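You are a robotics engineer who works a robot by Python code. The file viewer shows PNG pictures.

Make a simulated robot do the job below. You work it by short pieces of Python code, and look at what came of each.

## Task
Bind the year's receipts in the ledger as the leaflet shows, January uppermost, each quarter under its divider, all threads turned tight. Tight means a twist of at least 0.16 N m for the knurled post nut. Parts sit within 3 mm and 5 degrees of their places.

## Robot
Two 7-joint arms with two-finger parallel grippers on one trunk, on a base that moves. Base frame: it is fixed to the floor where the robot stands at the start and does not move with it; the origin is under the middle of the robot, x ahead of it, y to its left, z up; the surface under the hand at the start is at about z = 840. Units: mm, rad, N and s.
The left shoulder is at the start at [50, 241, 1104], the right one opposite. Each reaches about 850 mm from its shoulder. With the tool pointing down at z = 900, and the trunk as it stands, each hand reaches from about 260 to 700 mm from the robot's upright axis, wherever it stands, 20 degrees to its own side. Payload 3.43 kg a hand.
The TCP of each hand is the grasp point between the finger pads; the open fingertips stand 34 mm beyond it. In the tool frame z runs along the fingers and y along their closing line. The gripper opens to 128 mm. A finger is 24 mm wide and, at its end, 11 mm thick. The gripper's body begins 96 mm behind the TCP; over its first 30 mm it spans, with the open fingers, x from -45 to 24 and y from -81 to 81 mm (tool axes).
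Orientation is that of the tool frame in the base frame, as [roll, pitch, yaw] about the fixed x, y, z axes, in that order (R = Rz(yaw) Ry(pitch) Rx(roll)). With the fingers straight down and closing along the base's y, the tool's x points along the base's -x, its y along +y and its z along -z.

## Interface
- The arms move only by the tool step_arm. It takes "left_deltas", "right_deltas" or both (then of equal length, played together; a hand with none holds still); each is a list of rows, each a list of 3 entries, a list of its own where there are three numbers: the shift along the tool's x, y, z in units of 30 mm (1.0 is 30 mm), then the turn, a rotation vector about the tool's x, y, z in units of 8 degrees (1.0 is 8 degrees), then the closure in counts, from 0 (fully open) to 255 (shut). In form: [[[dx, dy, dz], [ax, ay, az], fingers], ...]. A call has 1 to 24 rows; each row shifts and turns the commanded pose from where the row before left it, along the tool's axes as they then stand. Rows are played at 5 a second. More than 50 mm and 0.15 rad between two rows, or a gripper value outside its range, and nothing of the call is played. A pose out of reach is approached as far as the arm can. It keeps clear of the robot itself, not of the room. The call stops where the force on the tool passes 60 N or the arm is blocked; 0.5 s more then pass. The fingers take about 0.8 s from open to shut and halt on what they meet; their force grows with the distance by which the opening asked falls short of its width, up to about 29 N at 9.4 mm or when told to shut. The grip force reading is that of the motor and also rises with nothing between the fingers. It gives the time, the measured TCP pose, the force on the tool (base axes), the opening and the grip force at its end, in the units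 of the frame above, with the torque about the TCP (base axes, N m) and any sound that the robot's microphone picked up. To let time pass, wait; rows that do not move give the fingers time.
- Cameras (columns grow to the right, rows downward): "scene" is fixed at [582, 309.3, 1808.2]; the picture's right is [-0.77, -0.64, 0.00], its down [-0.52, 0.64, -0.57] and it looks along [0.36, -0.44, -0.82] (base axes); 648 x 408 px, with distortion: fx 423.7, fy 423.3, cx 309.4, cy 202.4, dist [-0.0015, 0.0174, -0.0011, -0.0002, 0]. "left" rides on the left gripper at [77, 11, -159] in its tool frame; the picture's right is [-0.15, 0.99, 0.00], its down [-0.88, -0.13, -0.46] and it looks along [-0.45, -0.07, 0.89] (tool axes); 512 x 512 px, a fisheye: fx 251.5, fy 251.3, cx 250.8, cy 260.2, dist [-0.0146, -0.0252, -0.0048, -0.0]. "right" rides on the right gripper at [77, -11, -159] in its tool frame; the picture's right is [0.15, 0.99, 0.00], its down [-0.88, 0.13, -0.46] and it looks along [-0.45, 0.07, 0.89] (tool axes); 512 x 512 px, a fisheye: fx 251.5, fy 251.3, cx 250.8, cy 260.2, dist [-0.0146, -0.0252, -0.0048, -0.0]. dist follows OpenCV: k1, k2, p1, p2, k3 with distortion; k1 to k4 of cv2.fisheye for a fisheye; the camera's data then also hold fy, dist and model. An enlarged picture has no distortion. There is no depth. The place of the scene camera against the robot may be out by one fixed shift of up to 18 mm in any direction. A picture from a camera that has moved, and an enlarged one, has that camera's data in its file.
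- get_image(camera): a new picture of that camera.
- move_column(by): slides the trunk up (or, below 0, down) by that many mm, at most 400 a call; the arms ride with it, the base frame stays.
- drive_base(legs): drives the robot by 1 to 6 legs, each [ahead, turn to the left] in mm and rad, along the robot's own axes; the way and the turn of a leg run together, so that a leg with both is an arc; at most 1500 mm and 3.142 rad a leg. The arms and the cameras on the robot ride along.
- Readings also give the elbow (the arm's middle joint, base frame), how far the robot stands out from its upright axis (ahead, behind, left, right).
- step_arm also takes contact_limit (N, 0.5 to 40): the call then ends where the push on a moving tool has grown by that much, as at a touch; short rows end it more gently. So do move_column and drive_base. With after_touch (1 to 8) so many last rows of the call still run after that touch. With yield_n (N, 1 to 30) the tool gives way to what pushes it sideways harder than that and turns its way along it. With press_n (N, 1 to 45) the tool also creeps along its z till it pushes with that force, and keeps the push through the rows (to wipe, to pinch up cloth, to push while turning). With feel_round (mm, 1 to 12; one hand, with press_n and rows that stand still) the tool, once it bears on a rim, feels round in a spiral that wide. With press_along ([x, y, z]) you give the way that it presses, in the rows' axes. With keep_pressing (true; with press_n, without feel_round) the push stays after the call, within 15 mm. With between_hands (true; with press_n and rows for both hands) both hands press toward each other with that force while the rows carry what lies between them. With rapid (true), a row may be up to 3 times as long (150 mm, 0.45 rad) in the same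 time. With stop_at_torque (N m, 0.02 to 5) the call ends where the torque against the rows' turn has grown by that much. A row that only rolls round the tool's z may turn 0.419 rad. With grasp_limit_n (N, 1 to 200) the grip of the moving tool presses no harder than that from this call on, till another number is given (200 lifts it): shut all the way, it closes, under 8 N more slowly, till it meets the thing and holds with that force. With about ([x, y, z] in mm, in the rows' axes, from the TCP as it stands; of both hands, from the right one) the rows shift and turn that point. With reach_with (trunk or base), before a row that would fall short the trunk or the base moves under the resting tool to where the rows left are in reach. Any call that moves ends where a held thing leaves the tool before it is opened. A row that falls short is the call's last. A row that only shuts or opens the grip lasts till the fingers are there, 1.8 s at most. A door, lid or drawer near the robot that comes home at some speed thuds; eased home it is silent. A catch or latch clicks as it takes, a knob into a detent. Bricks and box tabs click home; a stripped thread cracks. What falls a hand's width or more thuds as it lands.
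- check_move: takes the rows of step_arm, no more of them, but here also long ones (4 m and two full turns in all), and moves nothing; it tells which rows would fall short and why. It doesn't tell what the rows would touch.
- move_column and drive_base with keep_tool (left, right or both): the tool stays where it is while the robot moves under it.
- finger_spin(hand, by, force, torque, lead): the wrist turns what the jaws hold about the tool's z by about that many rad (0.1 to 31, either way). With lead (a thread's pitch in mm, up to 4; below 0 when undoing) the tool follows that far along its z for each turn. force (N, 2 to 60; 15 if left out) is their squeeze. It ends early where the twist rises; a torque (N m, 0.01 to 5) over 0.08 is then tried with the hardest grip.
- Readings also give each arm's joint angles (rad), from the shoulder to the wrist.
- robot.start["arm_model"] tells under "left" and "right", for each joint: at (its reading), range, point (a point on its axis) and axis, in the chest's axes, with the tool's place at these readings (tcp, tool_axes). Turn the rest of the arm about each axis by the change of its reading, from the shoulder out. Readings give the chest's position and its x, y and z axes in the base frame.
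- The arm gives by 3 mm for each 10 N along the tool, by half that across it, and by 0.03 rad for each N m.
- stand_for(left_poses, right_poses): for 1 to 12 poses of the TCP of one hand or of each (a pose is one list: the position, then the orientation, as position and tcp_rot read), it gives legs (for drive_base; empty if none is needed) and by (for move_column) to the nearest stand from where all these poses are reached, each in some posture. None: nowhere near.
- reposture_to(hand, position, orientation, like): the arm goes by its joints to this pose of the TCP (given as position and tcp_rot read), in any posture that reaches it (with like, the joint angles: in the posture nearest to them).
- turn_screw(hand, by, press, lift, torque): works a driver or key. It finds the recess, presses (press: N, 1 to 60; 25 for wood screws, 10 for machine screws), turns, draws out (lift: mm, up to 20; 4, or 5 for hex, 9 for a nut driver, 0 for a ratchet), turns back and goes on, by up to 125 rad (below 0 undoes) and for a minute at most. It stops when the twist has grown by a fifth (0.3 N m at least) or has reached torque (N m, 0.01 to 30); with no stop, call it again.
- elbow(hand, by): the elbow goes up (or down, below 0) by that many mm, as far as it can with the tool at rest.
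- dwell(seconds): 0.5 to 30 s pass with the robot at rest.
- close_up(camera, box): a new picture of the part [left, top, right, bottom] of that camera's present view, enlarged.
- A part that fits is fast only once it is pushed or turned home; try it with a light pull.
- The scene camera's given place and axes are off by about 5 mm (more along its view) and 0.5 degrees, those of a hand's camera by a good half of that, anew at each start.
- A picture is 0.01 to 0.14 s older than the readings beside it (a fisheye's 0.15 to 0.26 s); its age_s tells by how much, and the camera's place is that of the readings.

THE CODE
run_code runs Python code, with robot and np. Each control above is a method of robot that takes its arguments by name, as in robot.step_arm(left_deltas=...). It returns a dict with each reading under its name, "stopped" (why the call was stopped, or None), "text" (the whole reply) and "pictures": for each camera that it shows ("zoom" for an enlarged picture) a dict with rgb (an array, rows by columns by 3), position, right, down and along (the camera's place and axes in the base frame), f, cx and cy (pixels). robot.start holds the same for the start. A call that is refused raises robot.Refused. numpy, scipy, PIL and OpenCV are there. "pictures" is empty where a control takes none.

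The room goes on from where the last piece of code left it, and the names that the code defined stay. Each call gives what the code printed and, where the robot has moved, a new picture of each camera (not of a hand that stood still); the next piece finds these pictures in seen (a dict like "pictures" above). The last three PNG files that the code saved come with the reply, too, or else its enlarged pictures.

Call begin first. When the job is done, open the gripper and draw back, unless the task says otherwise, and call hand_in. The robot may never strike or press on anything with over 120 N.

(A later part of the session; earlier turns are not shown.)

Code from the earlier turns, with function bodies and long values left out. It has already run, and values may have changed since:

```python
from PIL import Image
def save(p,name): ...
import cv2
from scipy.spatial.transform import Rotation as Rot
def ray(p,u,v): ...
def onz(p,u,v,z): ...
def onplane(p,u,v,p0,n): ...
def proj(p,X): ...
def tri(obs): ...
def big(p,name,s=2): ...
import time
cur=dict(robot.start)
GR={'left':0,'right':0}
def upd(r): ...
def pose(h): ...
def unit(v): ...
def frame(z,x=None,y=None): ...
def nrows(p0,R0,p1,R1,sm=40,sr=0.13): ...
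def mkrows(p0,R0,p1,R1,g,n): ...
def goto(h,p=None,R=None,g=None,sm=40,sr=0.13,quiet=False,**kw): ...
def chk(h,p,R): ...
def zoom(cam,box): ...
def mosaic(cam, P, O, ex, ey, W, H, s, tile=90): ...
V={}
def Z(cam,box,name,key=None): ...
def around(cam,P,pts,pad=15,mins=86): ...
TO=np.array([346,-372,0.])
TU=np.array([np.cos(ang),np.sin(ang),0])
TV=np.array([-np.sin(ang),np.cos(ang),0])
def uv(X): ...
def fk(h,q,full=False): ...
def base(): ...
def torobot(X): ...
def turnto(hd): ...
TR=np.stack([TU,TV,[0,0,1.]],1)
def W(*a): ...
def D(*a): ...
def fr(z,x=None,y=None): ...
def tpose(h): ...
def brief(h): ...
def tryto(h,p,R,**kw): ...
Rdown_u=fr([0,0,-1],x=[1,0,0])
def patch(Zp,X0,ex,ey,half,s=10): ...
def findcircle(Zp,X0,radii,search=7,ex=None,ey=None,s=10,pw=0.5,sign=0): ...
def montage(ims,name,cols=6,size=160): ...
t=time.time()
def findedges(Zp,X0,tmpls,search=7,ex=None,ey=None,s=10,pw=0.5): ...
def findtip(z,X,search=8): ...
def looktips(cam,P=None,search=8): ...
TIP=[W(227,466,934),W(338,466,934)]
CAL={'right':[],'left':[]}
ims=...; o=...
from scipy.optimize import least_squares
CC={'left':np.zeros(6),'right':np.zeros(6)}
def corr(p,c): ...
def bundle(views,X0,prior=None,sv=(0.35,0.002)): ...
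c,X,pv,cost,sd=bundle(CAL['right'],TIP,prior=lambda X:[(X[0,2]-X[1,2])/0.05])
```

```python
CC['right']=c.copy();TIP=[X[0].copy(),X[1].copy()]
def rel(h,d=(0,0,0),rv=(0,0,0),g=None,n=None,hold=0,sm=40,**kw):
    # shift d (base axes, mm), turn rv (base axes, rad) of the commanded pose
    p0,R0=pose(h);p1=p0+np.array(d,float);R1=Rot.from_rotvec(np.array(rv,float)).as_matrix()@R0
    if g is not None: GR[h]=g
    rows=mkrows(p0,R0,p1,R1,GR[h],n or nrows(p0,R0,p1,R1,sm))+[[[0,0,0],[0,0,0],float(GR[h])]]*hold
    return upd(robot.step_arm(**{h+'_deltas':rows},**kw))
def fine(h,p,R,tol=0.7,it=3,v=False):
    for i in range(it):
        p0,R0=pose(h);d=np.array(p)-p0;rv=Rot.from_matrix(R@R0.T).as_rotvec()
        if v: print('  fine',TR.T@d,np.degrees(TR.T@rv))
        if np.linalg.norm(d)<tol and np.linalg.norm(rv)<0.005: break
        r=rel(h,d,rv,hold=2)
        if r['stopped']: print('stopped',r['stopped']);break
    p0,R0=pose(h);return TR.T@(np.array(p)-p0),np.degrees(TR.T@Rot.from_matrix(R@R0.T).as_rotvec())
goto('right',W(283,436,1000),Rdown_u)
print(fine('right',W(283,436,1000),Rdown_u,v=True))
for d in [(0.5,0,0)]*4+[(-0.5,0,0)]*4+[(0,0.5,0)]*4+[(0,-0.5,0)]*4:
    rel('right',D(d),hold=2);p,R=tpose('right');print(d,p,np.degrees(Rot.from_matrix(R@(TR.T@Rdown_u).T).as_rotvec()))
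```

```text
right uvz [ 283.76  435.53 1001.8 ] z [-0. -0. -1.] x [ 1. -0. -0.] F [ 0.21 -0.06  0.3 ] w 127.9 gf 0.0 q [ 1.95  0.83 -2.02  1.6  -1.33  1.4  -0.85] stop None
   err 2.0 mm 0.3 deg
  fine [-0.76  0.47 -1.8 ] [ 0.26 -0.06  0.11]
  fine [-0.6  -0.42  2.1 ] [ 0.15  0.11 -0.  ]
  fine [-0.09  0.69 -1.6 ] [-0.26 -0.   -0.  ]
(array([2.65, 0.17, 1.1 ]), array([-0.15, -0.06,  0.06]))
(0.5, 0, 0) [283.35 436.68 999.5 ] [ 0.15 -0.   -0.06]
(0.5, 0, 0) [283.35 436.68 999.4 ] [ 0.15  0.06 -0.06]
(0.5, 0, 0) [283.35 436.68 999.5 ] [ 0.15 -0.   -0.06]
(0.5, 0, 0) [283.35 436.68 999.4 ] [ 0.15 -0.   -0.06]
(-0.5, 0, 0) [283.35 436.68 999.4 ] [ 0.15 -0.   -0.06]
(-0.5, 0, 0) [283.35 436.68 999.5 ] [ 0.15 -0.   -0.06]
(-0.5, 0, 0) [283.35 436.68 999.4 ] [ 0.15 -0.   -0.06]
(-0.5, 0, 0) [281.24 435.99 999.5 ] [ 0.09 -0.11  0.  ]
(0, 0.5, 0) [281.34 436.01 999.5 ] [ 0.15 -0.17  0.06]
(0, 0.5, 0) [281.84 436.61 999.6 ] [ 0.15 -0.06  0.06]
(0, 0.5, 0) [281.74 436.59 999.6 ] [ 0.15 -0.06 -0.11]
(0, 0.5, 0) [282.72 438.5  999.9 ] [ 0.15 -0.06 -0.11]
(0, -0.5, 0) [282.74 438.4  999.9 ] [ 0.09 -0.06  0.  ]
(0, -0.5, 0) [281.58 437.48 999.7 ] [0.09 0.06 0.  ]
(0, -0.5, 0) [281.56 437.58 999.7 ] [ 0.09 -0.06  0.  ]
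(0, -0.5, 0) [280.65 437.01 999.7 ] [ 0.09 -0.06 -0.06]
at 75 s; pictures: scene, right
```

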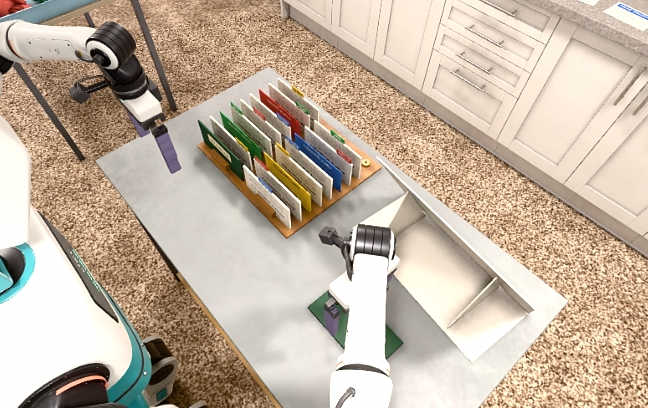

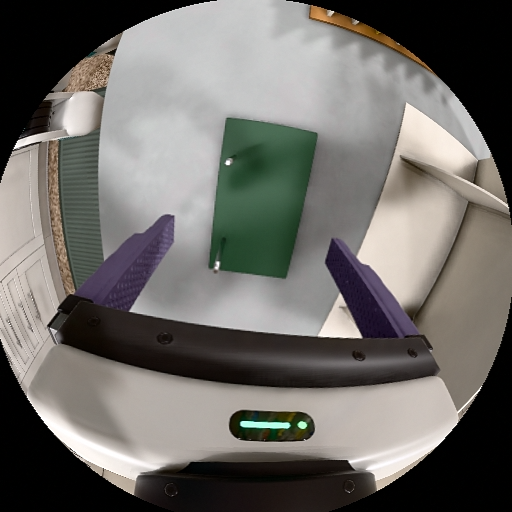

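```python
CMD={h:pose(h) for h in('left','right')}
def sync(*hs):
    for h in hs or('left','right'): CMD[h]=pose(h)
def applyrows(p,R,rows):
    p=p.copy();R=R.copy()
    for d,a,g in rows:
        p=p+R@np.array(d)*30;R=R@Rot.from_rotvec(np.array(a)*np.radians(8)).as_matrix()
    return p,R
def perr(h,p,R):
    p1,R1=pose(h);return TR.T@(p1-np.array(p)),np.degrees(TR.T@Rot.from_matrix(R1@R.T).as_rotvec())
def play(h,rows,**kw):
    r=upd(robot.step_arm(**{h+'_deltas':rows},**kw))
    CMD[h]=applyrows(*CMD[h],rows)
    e,ea=perr(h,*CMD[h])
    if r['stopped'] or np.linalg.norm(e)>6 or np.linalg.norm(ea)>2.5:
        if not r['stopped']: print('  !! off aim',e,ea, r['text'].split('\n')[0][:200])
        sync(h)
    return r
def goto(h,p=None,R=None,g=None,sm=40,sr=0.13,quiet=False,hold=0,**kw):
    p0,R0=CMD[h]
    p=p0 if p is None else np.array(p,float);R=R0 if R is None else R
    if g is not None: GR[h]=g
    rows=mkrows(p0,R0,p,R,GR[h],nrows(p0,R0,p,R,sm,sr))+[[[0,0,0],[0,0,0],float(GR[h])]]*hold
    k=int(np.ceil(len(rows)/24));m=int(np.ceil(len(rows)/k))
    for i in range(0,len(rows),m):
        r=play(h,rows[i:i+m],**kw)
        if r['stopped']: break
    if not quiet or r['stopped']:
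        brief(h);print('   err',*perr(h,p,R))
    return r
def rel(h,d=(0,0,0),rv=(0,0,0),**kw):
    p0,R0=CMD[h];kw.setdefault('quiet',True)
    return goto(h,p0+np.array(d,float),Rot.from_rotvec(np.array(rv,float)).as_matrix()@R0,**kw)
def reach(h,p,R):
    p0,R0=CMD[h];n=min(24,nrows(p0,R0,np.array(p,float),R))
    r=robot.check_move(**{h+'_deltas':mkrows(p0,R0,np.array(p,float),R,GR[h],n)})
    return 'every row' in r['text'],r['text']
def tryto(h,p,R,**kw):
    ok,t=reach(h,p,R)
    if ok: return goto(h,p,R,**kw)
    print('NOT MOVED',t);return None
def must(h,p,R,**kw):
    kw.setdefault('quiet',True)
    r=tryto(h,p,R,**kw)
    if r is None or r['stopped']: raise RuntimeError('move failed '+h)
    return r
must('right',W(230,520,1080),Rdown_u)
must('right',W(100,620,1080),Rdown_u,quiet=False)
ims=[]
for p,R in [((480,500,1040),fr([-0.5,0,-0.85],x=[0,1,0])),((370,480,1000),fr([-0.3,-0.1,-0.9],x=[0,1,0])),((370,480,1000),fr([-0.3,-0.1,-0.9],x=[-0.8,0.5,0])),((340,530,1000),fr([-0.3,-0.5,-0.8],x=[0,1,0])),((410,470,990),fr([-0.75,0,-0.65],x=[0,1,0]))]:
    if tryto('left',W(p),R) is None: continue
    upd(robot.dwell(seconds=0.6))
    o=looktips('left',search=11);CAL['left'].append(o);ims+=[f['vis'] for f in o]
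    print([ (uv(f['X']),f['r'],round(f['score'],2)) for f in o])
montage(ims,'a.png')
```

```text
right uvz [  98.77  619.99 1079.1 ] z [ 0. -0. -1.] x [1. 0. 0.] F [ 0.33 -0.14  0.1 ] w 127.9 gf 0.1 q [ 2.29  1.66 -1.88  2.01 -1.45  1.95 -1.16] stop None
   err [-1.23 -0.01 -0.9 ] [-0.15 -0.23  0.  ]
left uvz [ 483.05  501.36 1041.9 ] z [-0.5   0.   -0.86] x [0. 1. 0.] F [0.57 0.2  0.5 ] w 128.1 gf 0.1 q [ 1.72  0.32 -1.64  1.65 -1.27  1.04 -1.89] stop None
   err [3.05 1.36 1.9 ] [ 0.11 -0.24 -0.1 ]
[(array([239.56, 472.96, 936.12]), 1.03, 0.35), (array([346.05, 468.63, 936.12]), 0.97, 3.38)]
left uvz [371.24 481.86 998.9 ] z [-0.31 -0.1  -0.94] x [-0.03  0.99 -0.1 ] F [-0.24 -0.35  0.2 ] w 128.1 gf 0.1 q [ 1.74 -0.18 -1.75  1.2  -1.37  1.11 -1.79] stop None
   err [ 1.24  1.86 -1.1 ] [-0.07 -0.16 -0.28]
[(array([234.76, 467.76, 936.12]), 0.97, 2.61), (array([340.95, 466.63, 936.12]), 0.97, 3.72)]
left uvz [ 370.58  480.42 1000.6 ] z [-0.31 -0.1  -0.94] x [-0.8   0.56  0.21] F [-0.01 -0.51 -0.6 ] w 128.1 gf 0.0 q [ 1.79 -0.19 -1.81  1.18 -1.27  1.06 -0.85] stop None
   err [0.58 0.42 0.6 ] [ 0.31 -0.02 -0.09]
[(array([232.66, 471.96, 936.12]), 0.97, 3.49), (array([338.65, 470.83, 936.12]), 0.97, 3.79)]
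left uvz [ 342.46  530.53 1001.5 ] z [-0.3  -0.5  -0.81] x [-0.17  0.86 -0.47] F [-0.13  0.18  0.2 ] w 128.1 gf 0.2 q [ 1.86 -0.3  -1.85  1.58 -1.95  1.08 -1.  ] stop None
   err [2.46 0.53 1.5 ] [ 0.08 -0.21 -0.37]
[(array([236.56, 472.16, 936.12]), 0.97, 2.72), (array([340.85, 470.63, 936.12]), 0.97, 2.35)]
left uvz [411.32 470.27 992.2 ] z [-0.76 -0.   -0.66] x [-0.  1. -0.] F [-0.7  -0.63 -0.2 ] w 128.1 gf 0.1 q [ 1.44  0.25 -1.6   1.47 -1.27  0.71 -2.14] stop None
   err [1.32 0.27 2.2 ] [-0.17 -0.01  0.01]
[(array([217.56, 466.46, 936.12]), 0.97, 0.62), (array([346.95, 468.63, 936.12]), 0.97, 2.74)]
at 90 s; pictures: scene, right, left, a.png
```

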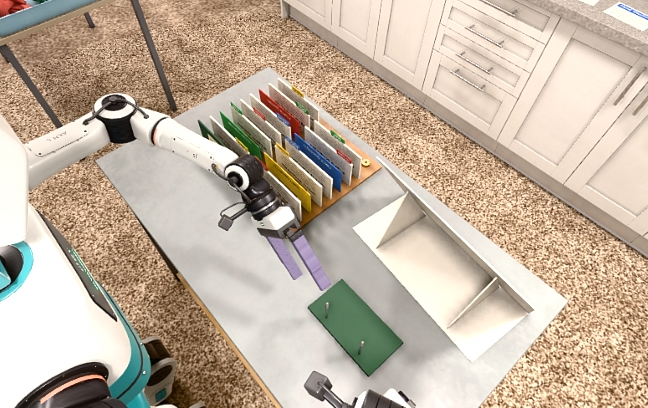

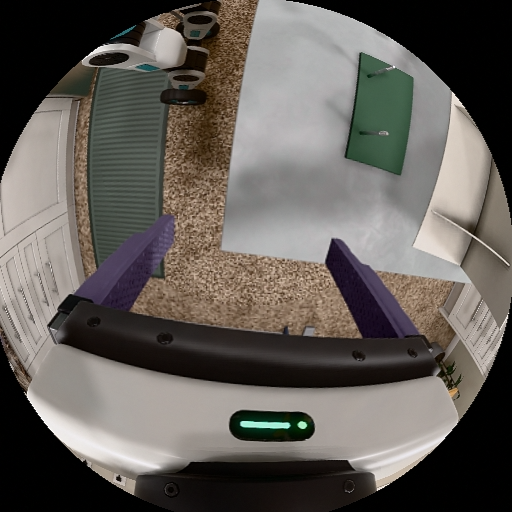

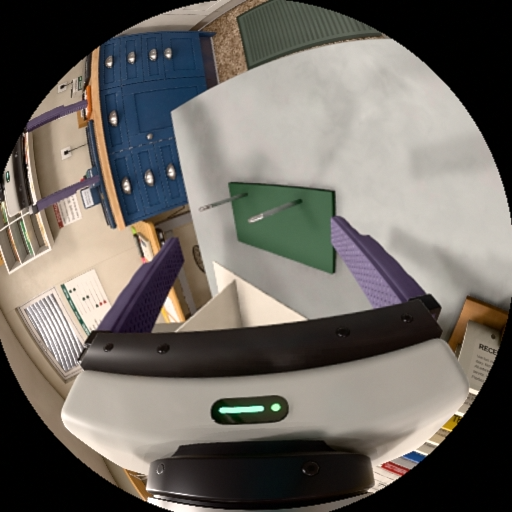

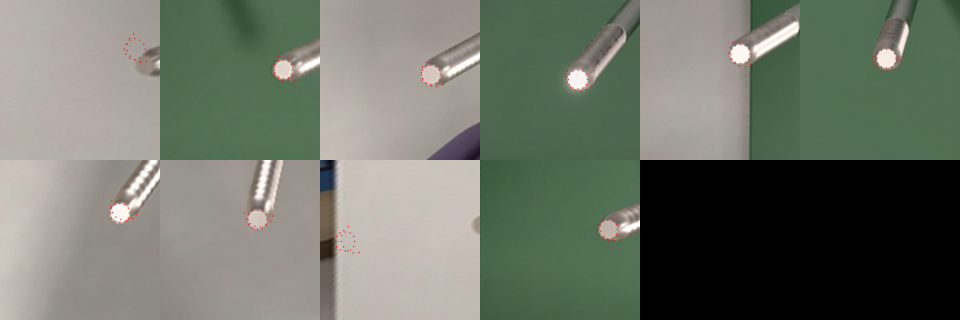

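```python
vs=[list(o) for o in CAL['left']];vs[0][0]=None;vs[4][0]=None
c,X,pv,cost,sd=bundle(vs,TIP,prior=lambda X:(X-np.array(TIP)).ravel()/0.7,sv=(0.3,0.001))
print(c[:3],np.degrees(c[3:]),[uv(x) for x in X],cost,sd[:3],np.degrees(sd[3:6]))
for k in(0,4):
    z=CAL['left'][k][0]['Z'];f=findtip(corr(z,c),X[0],4);f['Z']=z;vs[k][0]=f;print(f['score'],uv(f['X']))
CAL['left']=vs
def bundle2(sv=(0.3,0.001)):
    items=[(hi,o) for hi,h in enumerate(('left','right')) for o in CAL[h]];nv=len(items)
    def res(x):
        X=x[12:18].reshape(2,3);pv=x[18:].reshape(nv,6);r=[(X[0,2]-X[1,2])/0.05]
        for hi in(0,1): r+=list(x[6*hi:6*hi+3]/2.5)+list(x[6*hi+3:6*hi+6]/0.005)
        for k,(hi,o) in enumerate(items):
            r+=list(pv[k,:3]/sv[0])+list(pv[k,3:]/sv[1])
            for j,f in enumerate(o):
                q=corr(f['Z'],x[6*hi:6*hi+6]+pv[k]);dist=np.linalg.norm(X[j]-q['position'])
                r+=list((proj(q,X[j])[0]-f['px'])/q['f']*dist/0.15)
        return np.array(r)
    s=least_squares(res,np.concatenate([np.zeros(12),np.array(TIP).ravel(),np.zeros(6*nv)]),x_scale='jac')
    return s,np.sqrt(np.diag(np.linalg.inv(s.jac.T@s.jac)))
s,sd=bundle2()
for i in(0,6): print(s.x[i:i+3],np.degrees(s.x[i+3:i+6]),sd[i:i+3],np.degrees(sd[i+3:i+6]))
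X=s.x[12:18].reshape(2,3);print([uv(x) for x in X],np.linalg.norm(X[0]-X[1]),s.cost*2,sd[12:18])
print(s.x[18:].reshape(-1,6)*[1,1,1,57.3,57.3,57.3])
```

```text
[-3.29  0.54 -1.71] [-0.14 -0.27 -0.25] [array([228.38, 466.74, 935.51]), array([336.29, 465.75, 934.99])] 36.393722766405524 [0.86 0.86 1.29] [0.16 0.16 0.18]
1.459173560142517 [230.08 466.84 935.51]
1.8024895191192627 [231.58 466.74 935.51]
[-2.27  0.55 -1.32] [-0.05 -0.37 -0.33] [0.74 0.74 1.06] [0.13 0.13 0.13]
[-0.8  -1.26  4.66] [ 0.13 -0.06  0.1 ] [0.73 0.86 0.94] [0.18 0.16 0.13]
[array([228.54, 466.75, 934.73]), array([336.8 , 466.2 , 934.72])] 108.25242814573627 73.83001477434102 [0.3  0.28 0.46 0.3  0.26 0.46]
[[-0.24  0.06 -0.02 -0.01 -0.05 -0.  ]
 [ 0.38 -0.54  0.23  0.08  0.1   0.02]
 [ 0.04  0.34  0.05 -0.05  0.01 -0.01]
 [ 0.25  0.25 -0.19 -0.04  0.03 -0.  ]
 [-0.47 -0.1  -0.09  0.02 -0.1  -0.02]
 [-0.55 -0.12 -0.06  0.02 -0.09 -0.  ]
 [ 0.35 -0.13  0.23  0.03  0.05  0.01]
 [-0.05 -0.24  0.37  0.02 -0.    0.01]
 [-0.02  0.06  0.07 -0.01 -0.    0.  ]
 [-0.37  0.13 -0.36 -0.01 -0.06 -0.02]
 [ 0.62  0.28 -0.17 -0.04  0.1   0.02]]
at 90 s; pictures: none, as the robot has not moved
```

```python
CC['left']=np.array([-2.8,0.55,-1.5,*np.radians([-0.1,-0.32,-0.29])]);CC['right']=np.array([-0.95,-1.05,3.2,*np.radians([0.1,0,0.03])])
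TIP=[W(228.5,466.7,935.3),W(337.0,466.3,935.3)]
def img(cam): 
    p=robot.get_image(camera=cam)['pictures'][cam];return corr(p,CC[cam])
def zc(cam,P,pts,pad=10,mins=86): return corr(around(cam,P,pts,pad,mins),CC[cam])
def cnt(w): return float(np.clip(255*(1-w/128.),0,255))
Rpick=fr([0,0,-1],x=[-1,0,0])
must('left',W(480,480,1080),fr([-0.3,0,-0.9],x=[-0.5,0.8,0]))
must('left',W(640,342,1020),Rpick,g=cnt(18),hold=3,quiet=False)
P=img('left')
V['p1']=zc('left',P,[W(580,380,940),W(780,380,940),W(580,300,940),W(780,300,940)]);save(V['p1'],'a.png')
def rect(Zp,u0,u1,v0,v1,z,s=4):
    a,b=np.meshgrid(np.arange(u0,u1,1/s),np.arange(v1,v0,-1/s))
    X=TO+a[...,None]*TU+b[...,None]*TV+[0,0,z]
    q=proj(Zp,X.reshape(-1,3)).reshape(a.shape+(2,)).astype(np.float32)
    im=cv2.remap(np.asarray(Zp['rgb']).astype(np.uint8),q[...,0],q[...,1],cv2.INTER_CUBIC)
    return im
def grid(im,u0,u1,v0,v1,s,step=10):
    im=im.copy()
    for u in np.arange(np.ceil(u0/step)*step,u1,step):
        x=int(round((u-u0)*s));cv2.line(im,(x,0),(x,7),(255,0,255),1);cv2.line(im,(x,im.shape[0]-8),(x,im.shape[0]),(255,0,255),1)
        if u%(2*step)==0: cv2.putText(im,str(int(u)),(x-12,19),0,0.38,(255,0,255),1)
    for v in np.arange(np.ceil(v0/step)*step,v1,step):
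        y=int(round((v1-v)*s));cv2.line(im,(0,y),(7,y),(255,0,255),1);cv2.line(im,(im.shape[1]-8,y),(im.shape[1],y),(255,0,255),1)
        if v%(2*step)==0: cv2.putText(im,str(int(v)),(9,y+4),0,0.38,(255,0,255),1)
    return im
def showrect(Zp,u0,u1,v0,v1,z,name,s=4): Image.fromarray(grid(rect(Zp,u0,u1,v0,v1,z,s),u0,u1,v0,v1,s)).save(name)
showrect(V['p1'],570,790,290,395,938,'b.png')
```

```text
left uvz [ 642.11  341.3  1020.8 ] z [ 0.  0. -1.] x [-1. -0. -0.] F [ 0.36  0.27 -0.5 ] w 18.3 gf 0.1 q [ 1.8   0.06 -1.97  0.78 -1.14  1.48 -0.94] stop None
   err [ 2.11 -0.7   0.8 ] [ 0.26 -0.17  0.14]
at 94 s; pictures: scene, left, a.png, b.png
```

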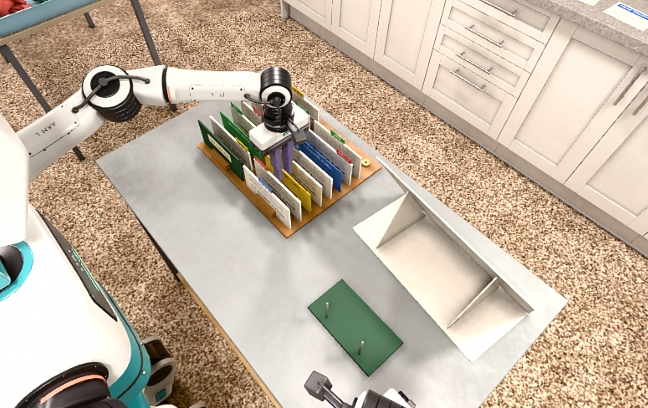

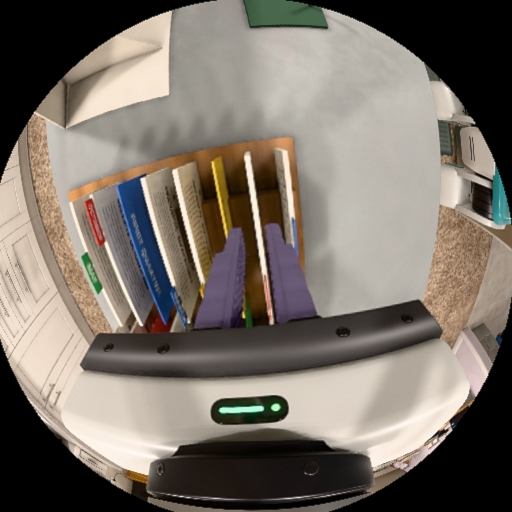

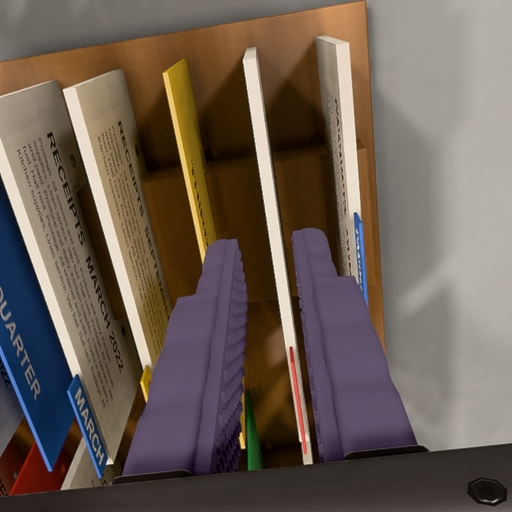

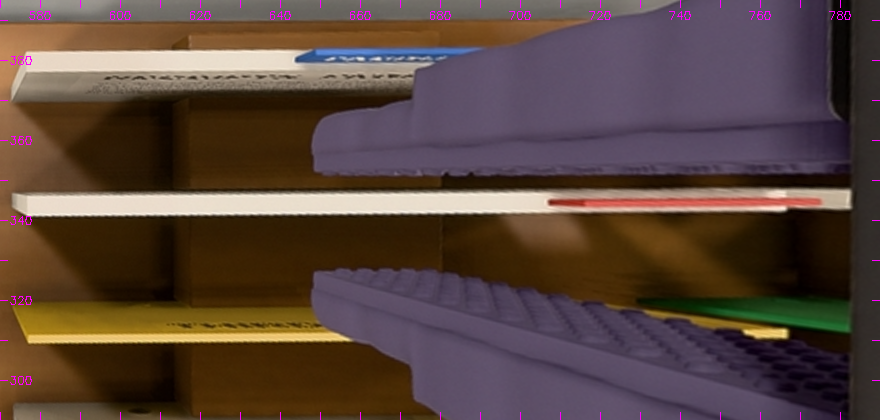

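```python
k1=corr(V['k1'],CC['left']);p1=V['p1']
X,e=tri([(k1,14,319),(p1,349,43)]);print('feb top corner',uv(X),e)
X2,e=tri([(k1,55,369),(p1,257,57)]);print('dec top corner',uv(X2),e)
vf=uv(X)[1]
for n,(a,b) in dict(tl=(14,319),tr=(456,254),bl=(47,186),br=(427,125),h1=(124.5,190.5),h2=(344,154.5),tab1=(166,299),tab2=(296,280),tab3=(166,324),tab4=(297,306)).items():
    print(n,uv(onplane(k1,a,b,W(0,vf,0),TV)))
for X0 in [W(617,vf,862),W(726,vf,862)]:
    f=findcircle(k1,X0,np.arange(3.2,4.6,0.1),search=8,ex=TU,ey=np.array([0,0,-1.]));print(uv(f['X']),f['r'],f['score'])
```

```text
feb top corner [576.5  381.97 941.38] [0.12, 0.12]
dec top corner [576.65 346.77 940.92] [0.2, 0.2]
tl [576.35 381.97 941.31]
tr [763.31 381.97 940.25]
bl [576.07 381.97 853.72]
br [763.61 381.97 852.59]
h1 [616.88 381.97 866.6 ]
h2 [722.97 381.97 865.11]
tab1 [642.65 381.97 942.29]
tab2 [697.51 381.97 942.03]
tab3 [643.63 381.97 956.29]
tab4 [697.42 381.97 956.46]
[616.4  381.97 866.1 ] 3.8000000000000007 2.290508985519409
[722.7  381.97 864.7 ] 3.8000000000000007 2.296539783477783
at 94 s; pictures: none, as the robot has not moved
```

```python
must('left',W(626,344.3,985),Rpick)
r=goto('left',W(626,344.3,951),Rpick,contact_limit=4,hold=2)
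P=img('left');z=zc('left',P,[W(577,344,941),W(680,344,941)]);save(z,'a.png')
showrect(z,570,690,315,375,941,'b.png',s=6)
```

```text
left uvz [629.31 345.81 953.2 ] z [ 0.  0. -1.] x [-1. -0. -0.] F [-0.15  0.28  0.3 ] w 18.3 gf 0.1 q [ 1.69  0.03 -2.    0.79 -1.17  1.37 -0.9 ] stop None
   err [3.31 1.51 2.2 ] [ 0.15 -0.17  0.14]
at 97 s; pictures: scene, left, a.png, b.png
```

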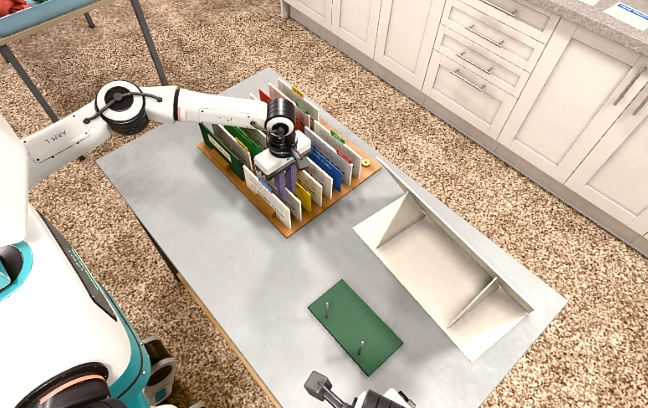

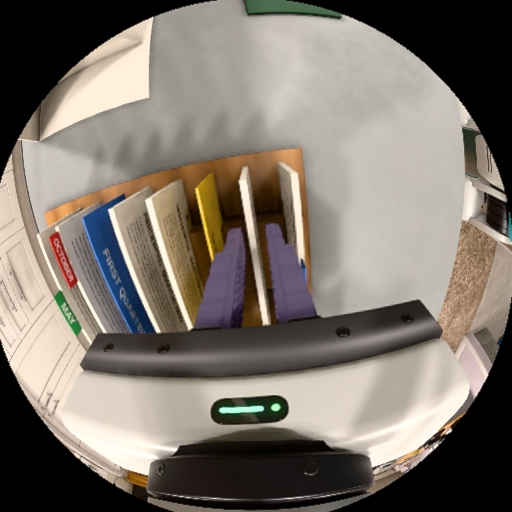

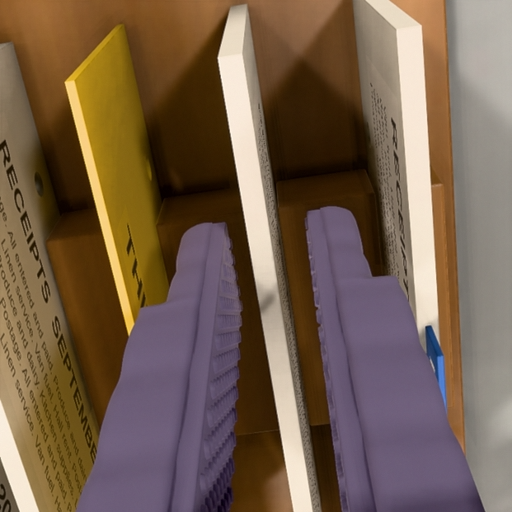

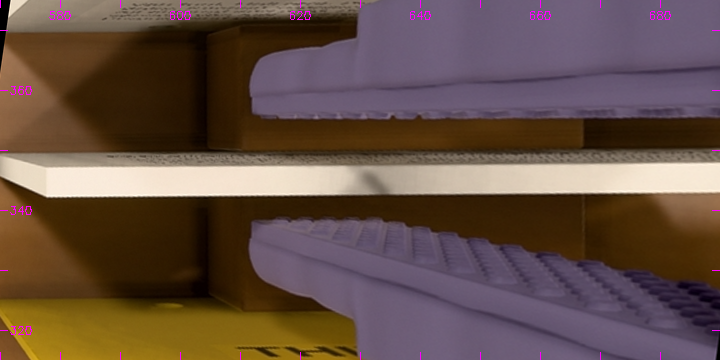

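```python
def grip(h,g,n=1,**kw):
    GR[h]=float(g);return play(h,[[[0,0,0],[0,0,0],float(g)]]*n,**kw)
r=grip('left',255,2);brief('left')
pickpose=pose('left')
r=rel('left',[0,0,30],contact_limit=8,hold=3);brief('left');print(r['text'])
```

```text
left uvz [629.38 345.41 953.4 ] z [ 0.  0. -1.] x [-1. -0. -0.] F [-0.18 -0.13 -0.4 ] w 4.0 gf 28.6 q [ 1.7   0.03 -2.    0.79 -1.17  1.36 -0.9 ] stop None
left uvz [628.64 345.58 982.6 ] z [ 0.  0. -1.] x [-1. -0. -0.] F [ 0.28  0.15 -0.5 ] w 4.0 gf 28.7 q [ 1.74  0.04 -1.98  0.8  -1.16  1.41 -0.9 ] stop None
t: 99.5
left_position: [1025.9, -143.2, 982.6]
left_tcp_rot: [3.139, 0.003, 2.966]
left_wrist_force: [0.3, 0.1, -0.5]
left_mean force: [-0.4, 0.03, -0.31]
left_moment: [0.0, -0.01, -0.03]
left_width: 4.0
left_gripper_force: 28.7
left_joint angles: [1.742, 0.04, -1.984, 0.803, -1.159, 1.412, -0.897]
left_elbow: [1236.9, 68.2, 1256.9]
right_position: [553.1, 220.8, 1078.6]
right_tcp_rot: [-3.14, 0.0, -0.178]
right_wrist_force: [0.3, -0.2, 0.8]
right_mean force: [0.31, 0.06, 0.31]
right_moment: [0.02, 0.0, 0.01]
right_width: 127.9
right_gripper_force: 0.1
right_joint angles: [2.274, 1.66, -1.887, 2.016, -1.452, 1.943, -1.162]
right_elbow: [510.2, 498.5, 1205.1]
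left joints allow a turn about the tool's z of: [2.094, -4.014]
trunk travel left (down, up): [-385.0, 16.0]
robot x, y, heading: [1062.0, 456.5, -1.732]
stands out: [663.0, 280.0, 309.0, 610.0]
chest position: [1061.0, 456.0, 1212.9]
chest axes: [[-0.1584, -0.9874, 0.0], [0.9874, -0.1584, 0.0], [0.0, 0.0, 1.0]]
at 100 s; pictures: scene, left
```

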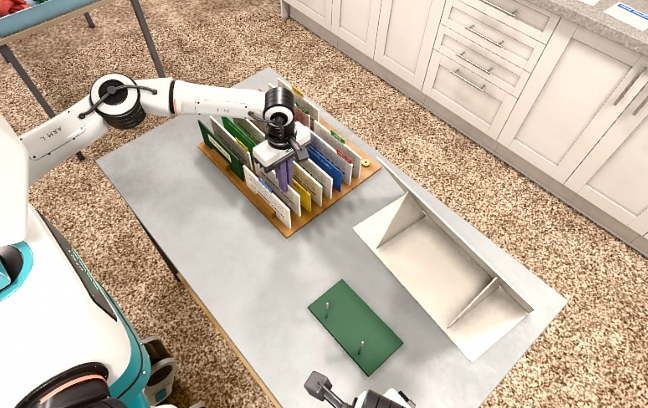

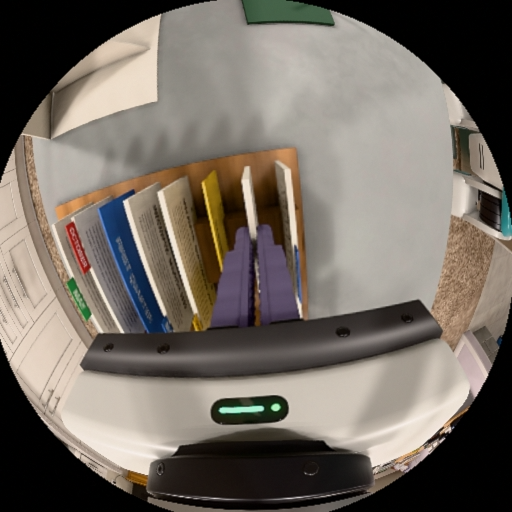

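```python
must('left',W(626,344.3,1085),Rpick)
s2=np.sqrt(.5)
RA=fr([-s2,0,-s2],x=[0,-1,0]);RB=fr([s2,0,-s2],x=[0,1,0])
HC=W(540,545,1010)
cA=np.array([-43.6,0,57.])
must('left',W(660,480,1095),fr([-0.2,0,-1],x=[-0.8,-0.6,0]))
must('left',HC-RA@cA,RA,quiet=False)
must('right',W(300,560,1110),fr([0.3,0,-1],x=[0.6,0.8,0]))
must('right',HC-RB[:,2]*70,RB,quiet=False,hold=3)
P=img('right');z=zc('right',P,[HC+RB@[a,b,0] for a in(-75,100) for b in(-50,60)]);save(z,'a.png')
```

```text
left uvz [ 582.   502.  1052.6] z [-0.71  0.   -0.71] x [ 0. -1. -0.] F [-0.48  0.42 -0.5 ] w 4.0 gf 28.6 q [ 1.93  0.7  -2.02  1.85 -0.75  0.69  0.69] stop None
   err [1.7  0.6  2.29] [ 0.11 -0.05  0.05]
right uvz [ 491.71  546.41 1058.2 ] z [ 0.71 -0.   -0.7 ] x [ 0.  1. -0.] F [ 0.14 -0.79  0.7 ] w 127.9 gf 0.0 q [ 1.79  1.01 -1.79  2.09 -1.02  0.81 -2.26] stop None
   err [ 1.21  1.41 -1.3 ] [-0.17 -0.18 -0.1 ]
at 109 s; pictures: scene, right, left, a.png
```

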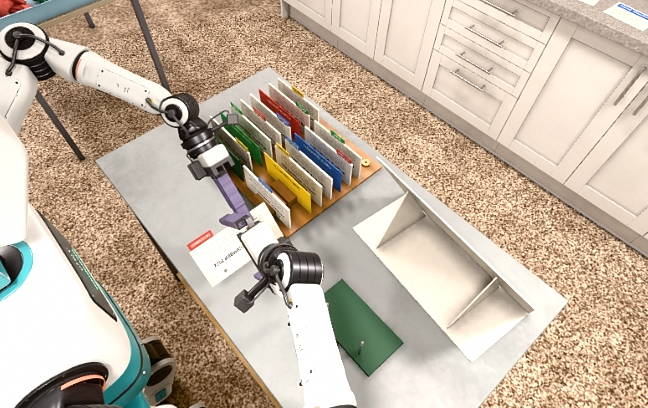

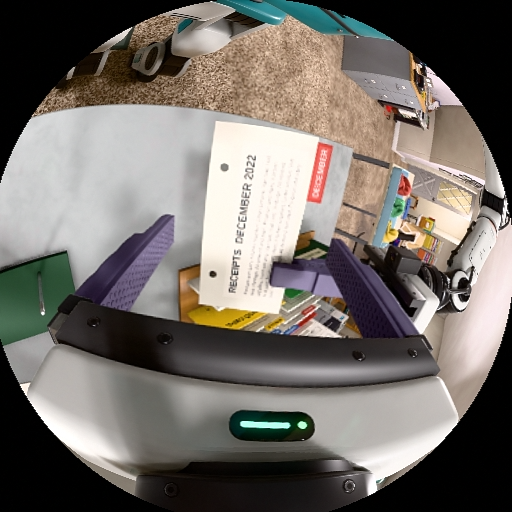

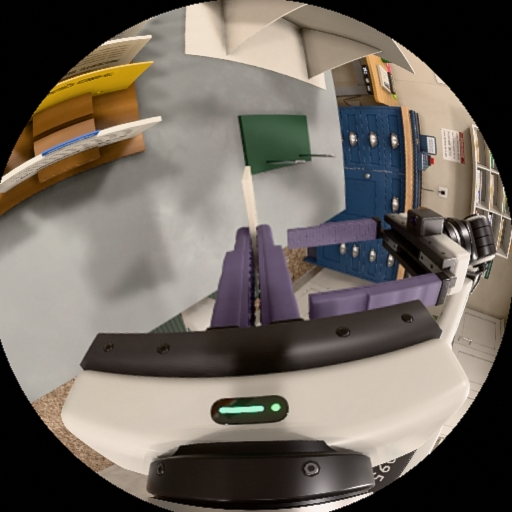

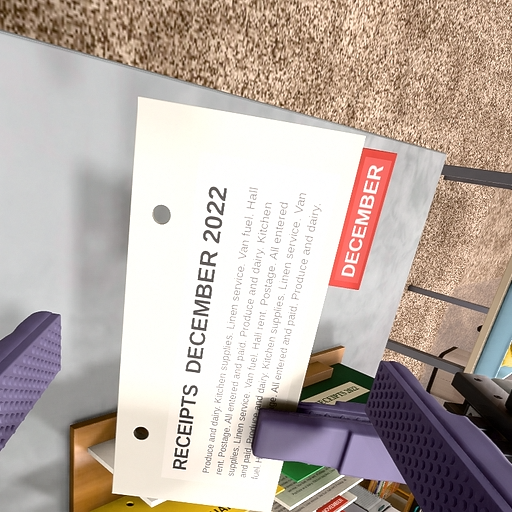

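```python
def findhole(z,X,ex,ey,th,search=6,radii=(3.7,3.85,4.0)):
    # X on the top face; ex,ey in-plane axes of the patch
    n=np.cross(ex,ey);d=np.array(z['position'])-X
    if n@d<0:n=-n
    par=np.array([d@ex,d@ey])/(d@n)*th      # apparent shift of the lower rim
    tm=[]
    for rad in radii:
        T=[]
        for t in np.linspace(0,2*np.pi,48,endpoint=False):
            e=np.array([np.cos(t),np.sin(t)])
            T.append([*(rad*e),*e])
            q=par+rad*e
            if np.linalg.norm(q)<rad-0.25:T.append([*q,*e])
        tm.append((rad,np.array(T)))
    return findedges(z,X,tm,search=search,ex=ex,ey=ey)
pA,RAm=pose('left');pB,RBm=pose('right')
n=RAm[:,1];top=pA+n*2.5
def inA(X): return RAm.T@(X-pA)
for nm,(a,b) in dict(c1=(138,97),c2=(365,134),c3=(113,493),h1=(161.5,214),h2=(141,433),t1=(397,153),t2=(360,290)).items(): print(nm,inA(onplane(z,a,b,top,n)))
fs=[]
for sx in(1,-1):
    X=pA+RAm@(cA+[sx*54,2.5,31.5]);zz=zc('right',P,[X]);f=findhole(zz,X,-RAm[:,0],-RAm[:,2],5);fs.append(f);print(inA(f['X']),f['r'],f['score'])
print(np.linalg.norm(fs[0]['X']-fs[1]['X']))
montage([f['vis'] for f in fs],'a.png',size=240)
```

```text
c1 [-137.57    2.5   105.35]
c2 [-138.41    2.5    15.33]
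c3 [ 53.17   2.5  104.81]
h1 [-96.87   2.5   92.27]
h2 [11.93  2.5  92.36]
t1 [-133.83    2.5     0.65]
t2 [-77.94   2.5   -0.15]
[12.   2.5 92.4] 4.0 4.92796516418457
[-96.7   2.5  92.4] 4.0 3.789942502975464
108.69999999999999
at 109 s; pictures: a.png
```

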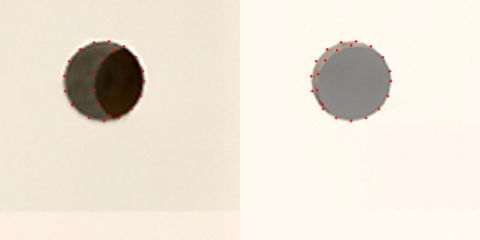

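```python
print('A fingertip', inA(onplane(z,254,432,pA+n*13,n)))
grip('right',cnt(104),2);brief('right')
P=img('right');pB,RBm=pose('right')
def inT(h,X):
    p,R=pose(h);return R.T@(X-p)
def fromT(h,x):
    p,R=pose(h);return p+R@np.array(x,float)
ims=[]
for sy in(-1,1):
    X=fromT('right',[0,sy*52,34]);zz=zc('right',P,[X]);im=patch(zz,X,RBm[:,1],-RBm[:,0],20,10)
    cv2.line(im,(200,0),(200,400),(255,0,0),1);cv2.line(im,(0,80),(400,80),(255,0,0),1);cv2.line(im,(0,320),(400,320),(255,0,0),1);ims.append(im)
montage(ims,'a.png',size=400)
```

```text
A fingertip [-3.31 13.   35.7 ]
right uvz [ 491.44  546.77 1058.  ] z [ 0.71 -0.   -0.7 ] x [ 0.  1. -0.] F [-0.31  0.05  0.2 ] w 104.0 gf 0.0 q [ 1.79  1.01 -1.79  2.09 -1.02  0.81 -2.26] stop None
at 110 s; pictures: scene, right, a.png
```

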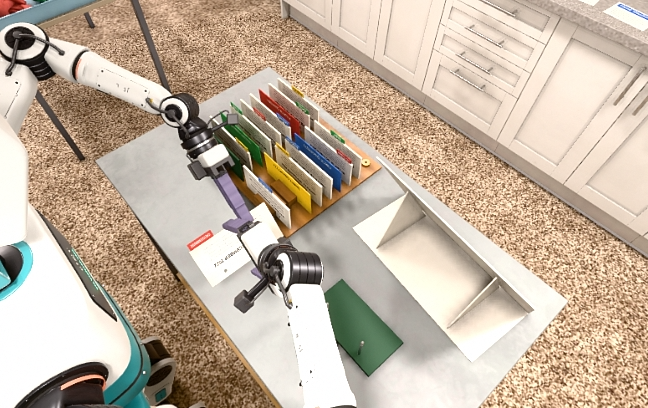

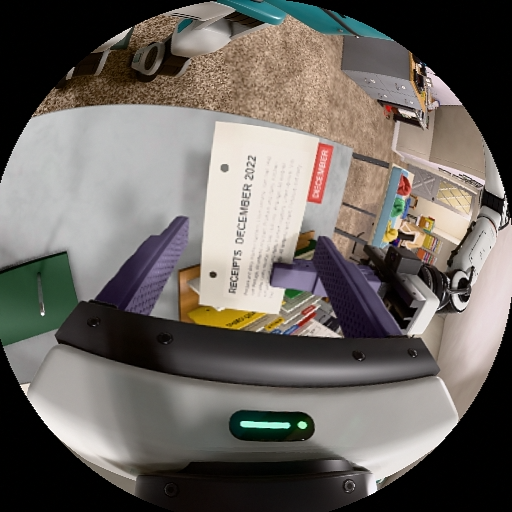

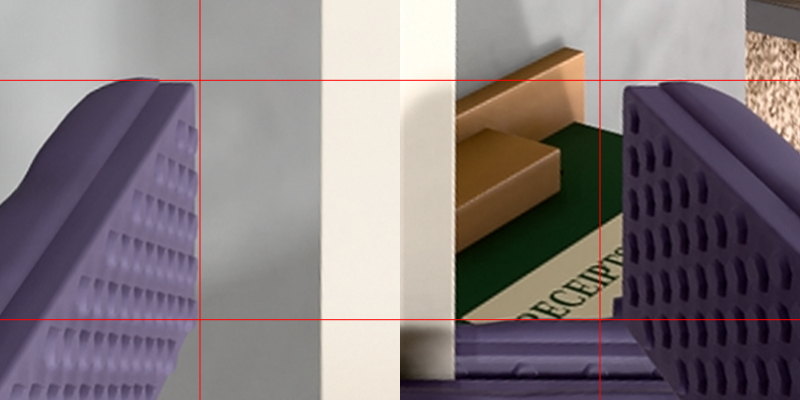

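```python
FT=[];ims=[]
for w in (128,100,70,40):
    grip('right',cnt(w),2);upd(robot.dwell(seconds=0.5));P=img('right');pB,RBm=pose('right');wd=cur['right_width'];row=[]
    for sy in(-1,1):
        X=fromT('right',[0,sy*wd/2,34]);zz=zc('right',P,[X]);im=patch(zz,X,RBm[:,1],-RBm[:,0],15,10)
        f=cv2.GaussianBlur(im.astype(float),(0,0),1);prof=f[50:110].mean(0)
        g=np.linalg.norm(np.gradient(prof,axis=0),axis=1);i=115+g[115:185].argmax()
        y=sy*wd/2+(i-150)/10;row.append(y);FT.append((zz,proj(zz,fromT('right',[7,y,34]))[0],sy,wd,pB,RBm))
        cv2.line(im,(i,40),(i,120),(255,0,0),1);ims.append(im)
    print(wd,row,(row[0]+row[1])/2,row[1]-row[0]-wd)
montage(ims,'a.png',cols=4,size=200)
grip('right',cnt(104),2)
```

```text
128.2 [np.float64(-64.6), np.float64(66.5)] 0.9500000000000028 2.9000000000000057
100.2 [np.float64(-50.4), np.float64(52.300000000000004)] 0.9500000000000028 2.5
69.9 [np.float64(-35.35), np.float64(36.95)] 0.8000000000000007 2.4000000000000057
40.0 [np.float64(-19.6), np.float64(21.5)] 0.9499999999999993 1.1000000000000014
at 117 s; pictures: scene, a.png
```

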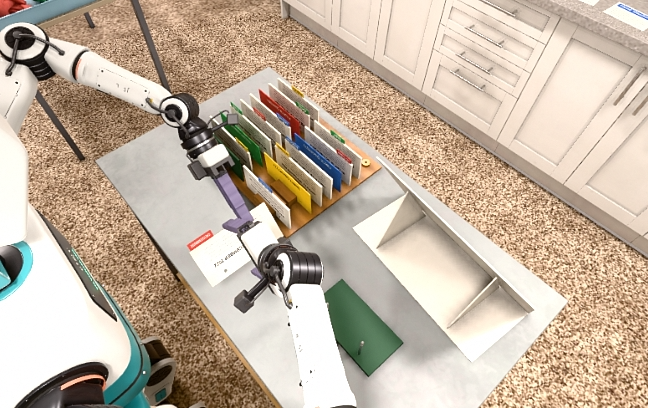

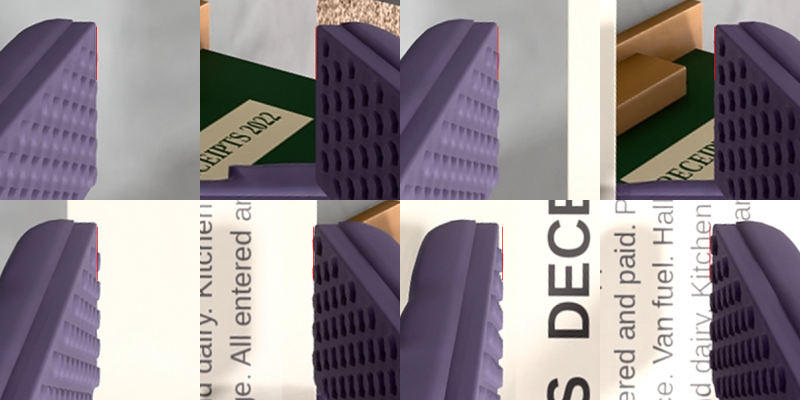

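```python
def uncorr(p,c):
    R2=np.stack([p['right'],p['down'],p['along']],1);Rm=R2@Rot.from_rotvec(c[3:6]).as_matrix().T
    q=dict(p);q['position']=np.array(p['position'])-Rm@c[:3];q['right'],q['down'],q['along']=Rm[:,0],Rm[:,1],Rm[:,2];return q
FT0=[(uncorr(f[0],CC['right']),)+f[1:] for f in FT[:6]]
views=CAL['right'];nv=len(views)
def res(x):
    c=x[:6];X=x[6:12].reshape(2,3);ins=x[12];pv=x[13:].reshape(nv,6);r=list(c[:3]/2.5)+list(c[3:]/0.005)+[(X[0,2]-X[1,2])/0.05]
    for k,o in enumerate(views):
        r+=list(pv[k,:3]/0.4)+list(pv[k,3:]/0.0012)
        for j,f in enumerate(o):
            q=corr(f['Z'],c+pv[k]);r+=list((proj(q,X[j])[0]-f['px'])/q['f']*np.linalg.norm(X[j]-q['position'])/0.15)
    for zz,px,sy,wd,pB_,RB_ in FT0:
        Y=RB_.T@(onplane(corr(zz,c),px[0],px[1],pB_+34*RB_[:,2],RB_[:,2])-pB_);r.append((Y[1]-sy*(wd/2+ins))/0.15)
    return np.array(r)
s=least_squares(res,np.concatenate([CC['right'],np.array(TIP).ravel(),[0.9],np.zeros(6*nv)]),x_scale='jac')
X=s.x[6:12].reshape(2,3);print(s.x[:3],np.degrees(s.x[3:6]),[uv(x) for x in X],np.linalg.norm(X[0]-X[1]),s.x[12],s.cost*2)
CC['right']=s.x[:6].copy();TIP=[X[0].copy(),X[1].copy()]
def cardholes(guess,n,ex,th,search=8,P=None):
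    # guess: two hole centres on the top face
    if P is None:P=img('right')
    ey=np.cross(ex,n);fs=[]
    for X in guess:
        zz=zc('right',P,[X]);fs.append(findcircle(zz,X,[3.9,4.0,4.1],search=search,ex=ex,ey=ey))
    return fs
pA,RAm=pose('left');n=RAm[:,1]
fs=cardholes([pA+RAm@[12,2.5,92.4],pA+RAm@[-96.7,2.5,92.4]],n,-RAm[:,0],5)
print([inT('right',f['X']) for f in fs],[inT('left',f['X']) for f in fs],np.linalg.norm(fs[0]['X']-fs[1]['X']),[(f['r'],f['score']) for f in fs])
```

```text
[-2.01 -1.05  4.41] [ 0.12  0.07 -0.12] [array([228.64, 467.27, 936.2 ]), array([336.35, 467.23, 936.19])] 107.71151826468041 1.0022066874980073 32.17577592992179
[array([-58.67, -32.23,  66.98]), array([ 49.83, -32.34,  66.71])] [array([12.3,  2.5, 93.2]), array([-96.2,   2.5,  93.5])] 108.5004147457511 [(4.0, 5.538968086242676), (4.0, 4.493968963623047)]
at 117 s; pictures: 236_zoom.png, 237_zoom.png
```

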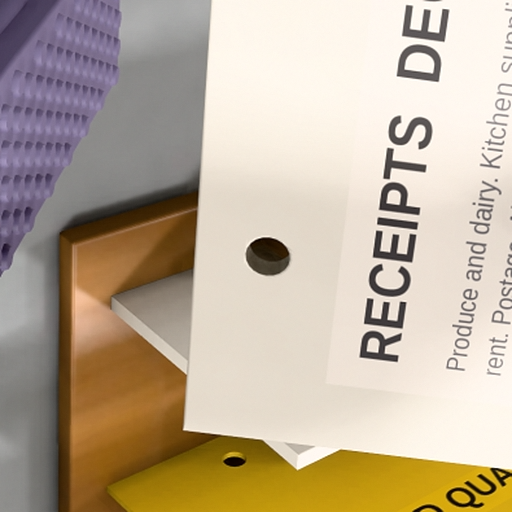

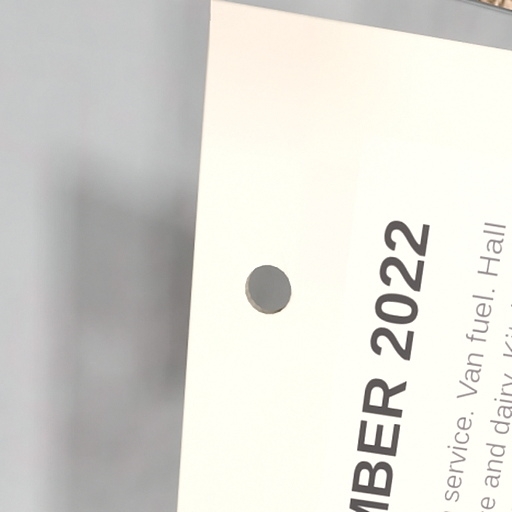

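```python
pB,RBm=pose('right')
mid=(fs[0]['X']+fs[1]['X'])/2
tgt=mid+RBm@np.array([0,32,-23.])
d=tgt-pB
r=rel('right',d,contact_limit=4,hold=2);brief('right');print(inT('right',mid),r['stopped'])
P=img('right')
fs2=cardholes([f['X'] for f in fs],n,-RAm[:,0],5,search=4,P=P);print([inT('right',f['X']) for f in fs2],np.linalg.norm(fs2[0]['X']-fs2[1]['X']))
Pl=img('left');save(zc('left',Pl,[fromT('right',[0,-52,34]),fromT('right',[0,52,34])],pad=20),'a.png')
```

```text
right uvz [ 521.82  541.16 1025.6 ] z [ 0.71 -0.   -0.7 ] x [ 0.  1. -0.] F [-0.25  1.38 -0.1 ] w 104.2 gf 0.1 q [ 1.76  0.9  -1.85  2.06 -1.08  0.7  -2.22] stop None
[  1.11 -30.71  22.45] None
[array([-53.34, -30.86,  22.59]), array([ 55.46, -30.87,  22.31])] 108.80018382337414
at 120 s; pictures: scene, right, a.png
```

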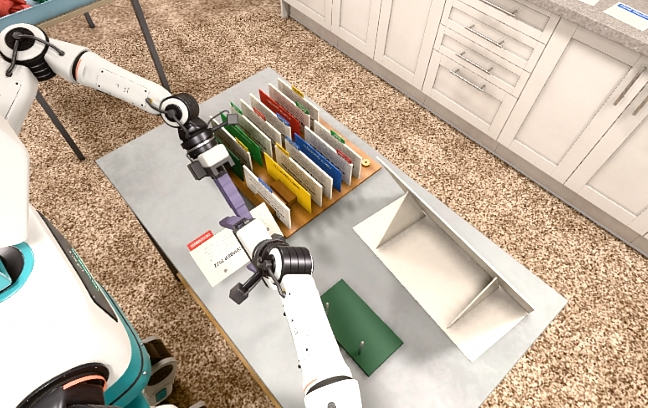

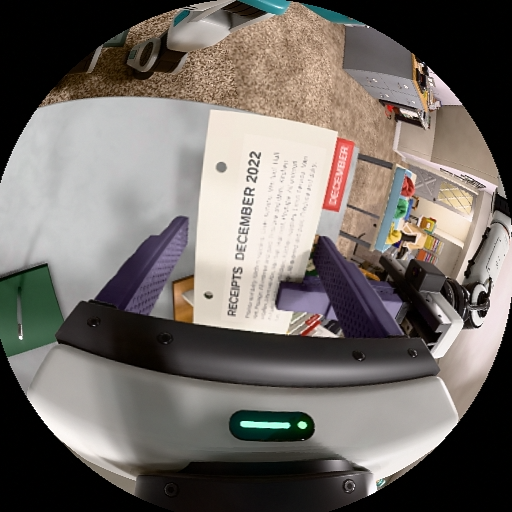

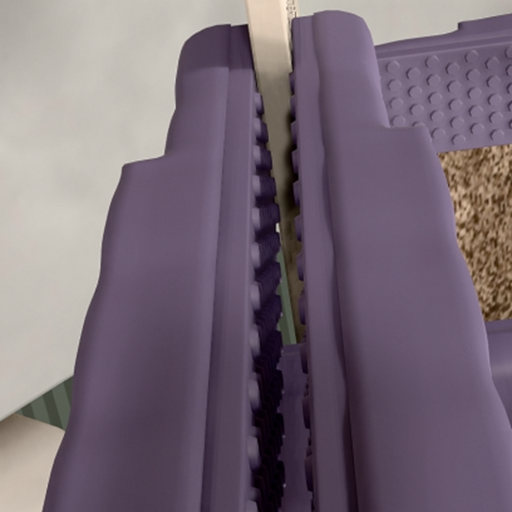

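```python
grip('right',cnt(93),2);brief('right')
grip('right',cnt(75),3);brief('right');brief('left')
if 85<cur['right_width']<92 and cur['right_gripper_force']>15:
    grip('left',cnt(18),2);brief('right')
    rel('left',-RA[:,2]*45,hold=1);brief('left');brief('right')
    P=img('right');pB,RBm=pose('right')
    fs3=cardholes([fromT('right',[-53.3,-32,22.5]),fromT('right',[55.5,-32,22.5])],-RBm[:,2],RBm[:,0],5,search=4,P=P)
    print([inT('right',f['X']) for f in fs3],np.linalg.norm(fs3[0]['X']-fs3[1]['X']));montage([f['vis'] for f in fs3],'a.png')
```

```text
right uvz [ 521.83  541.06 1025.5 ] z [ 0.71 -0.   -0.7 ] x [ 0.  1. -0.] F [-0.58  0.4   0.2 ] w 93.3 gf 0.2 q [ 1.76  0.9  -1.85  2.06 -1.08  0.7  -2.22] stop None
right uvz [ 521.02  540.51 1027.9 ] z [ 0.71 -0.   -0.7 ] x [ 0.  1. -0.] F [1.71 0.1  1.9 ] w 88.8 gf 28.5 q [ 1.76  0.9  -1.85  2.06 -1.08  0.7  -2.22] stop None
left uvz [ 583.46  500.13 1051.7 ] z [-0.71  0.   -0.71] x [-0. -1. -0.] F [-0.09 -0.63 -2.3 ] w 4.0 gf 29.3 q [ 1.96  0.69 -2.04  1.85 -0.73  0.68  0.67] stop None
right uvz [ 522.46  540.97 1028.4 ] z [ 0.71 -0.   -0.7 ] x [ 0.  1. -0.] F [ 0.87  0.26 -0.2 ] w 88.8 gf 28.9 q [ 1.76  0.9  -1.85  2.06 -1.08  0.7  -2.22] stop None
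left uvz [ 613.9   502.05 1082.8 ] z [-0.71  0.   -0.71] x [-0. -1.  0.] F [-0.46 -0.29 -0.6 ] w 18.2 gf 0.1 q [ 2.01  0.79 -2.01  1.86 -0.7   0.8   0.65] stop None
right uvz [ 522.56  540.99 1028.6 ] z [ 0.71 -0.   -0.7 ] x [ 0.  1. -0.] F [-1.02  0.02  0.2 ] w 88.8 gf 28.7 q [ 1.76  0.9  -1.85  2.06 -1.08  0.7  -2.22] stop None
[array([-51.4, -34.5,  22.5]), array([ 55.9, -34.6,  22.5])] 107.30004659831233
at 124 s; pictures: scene, right, left, a.png
```

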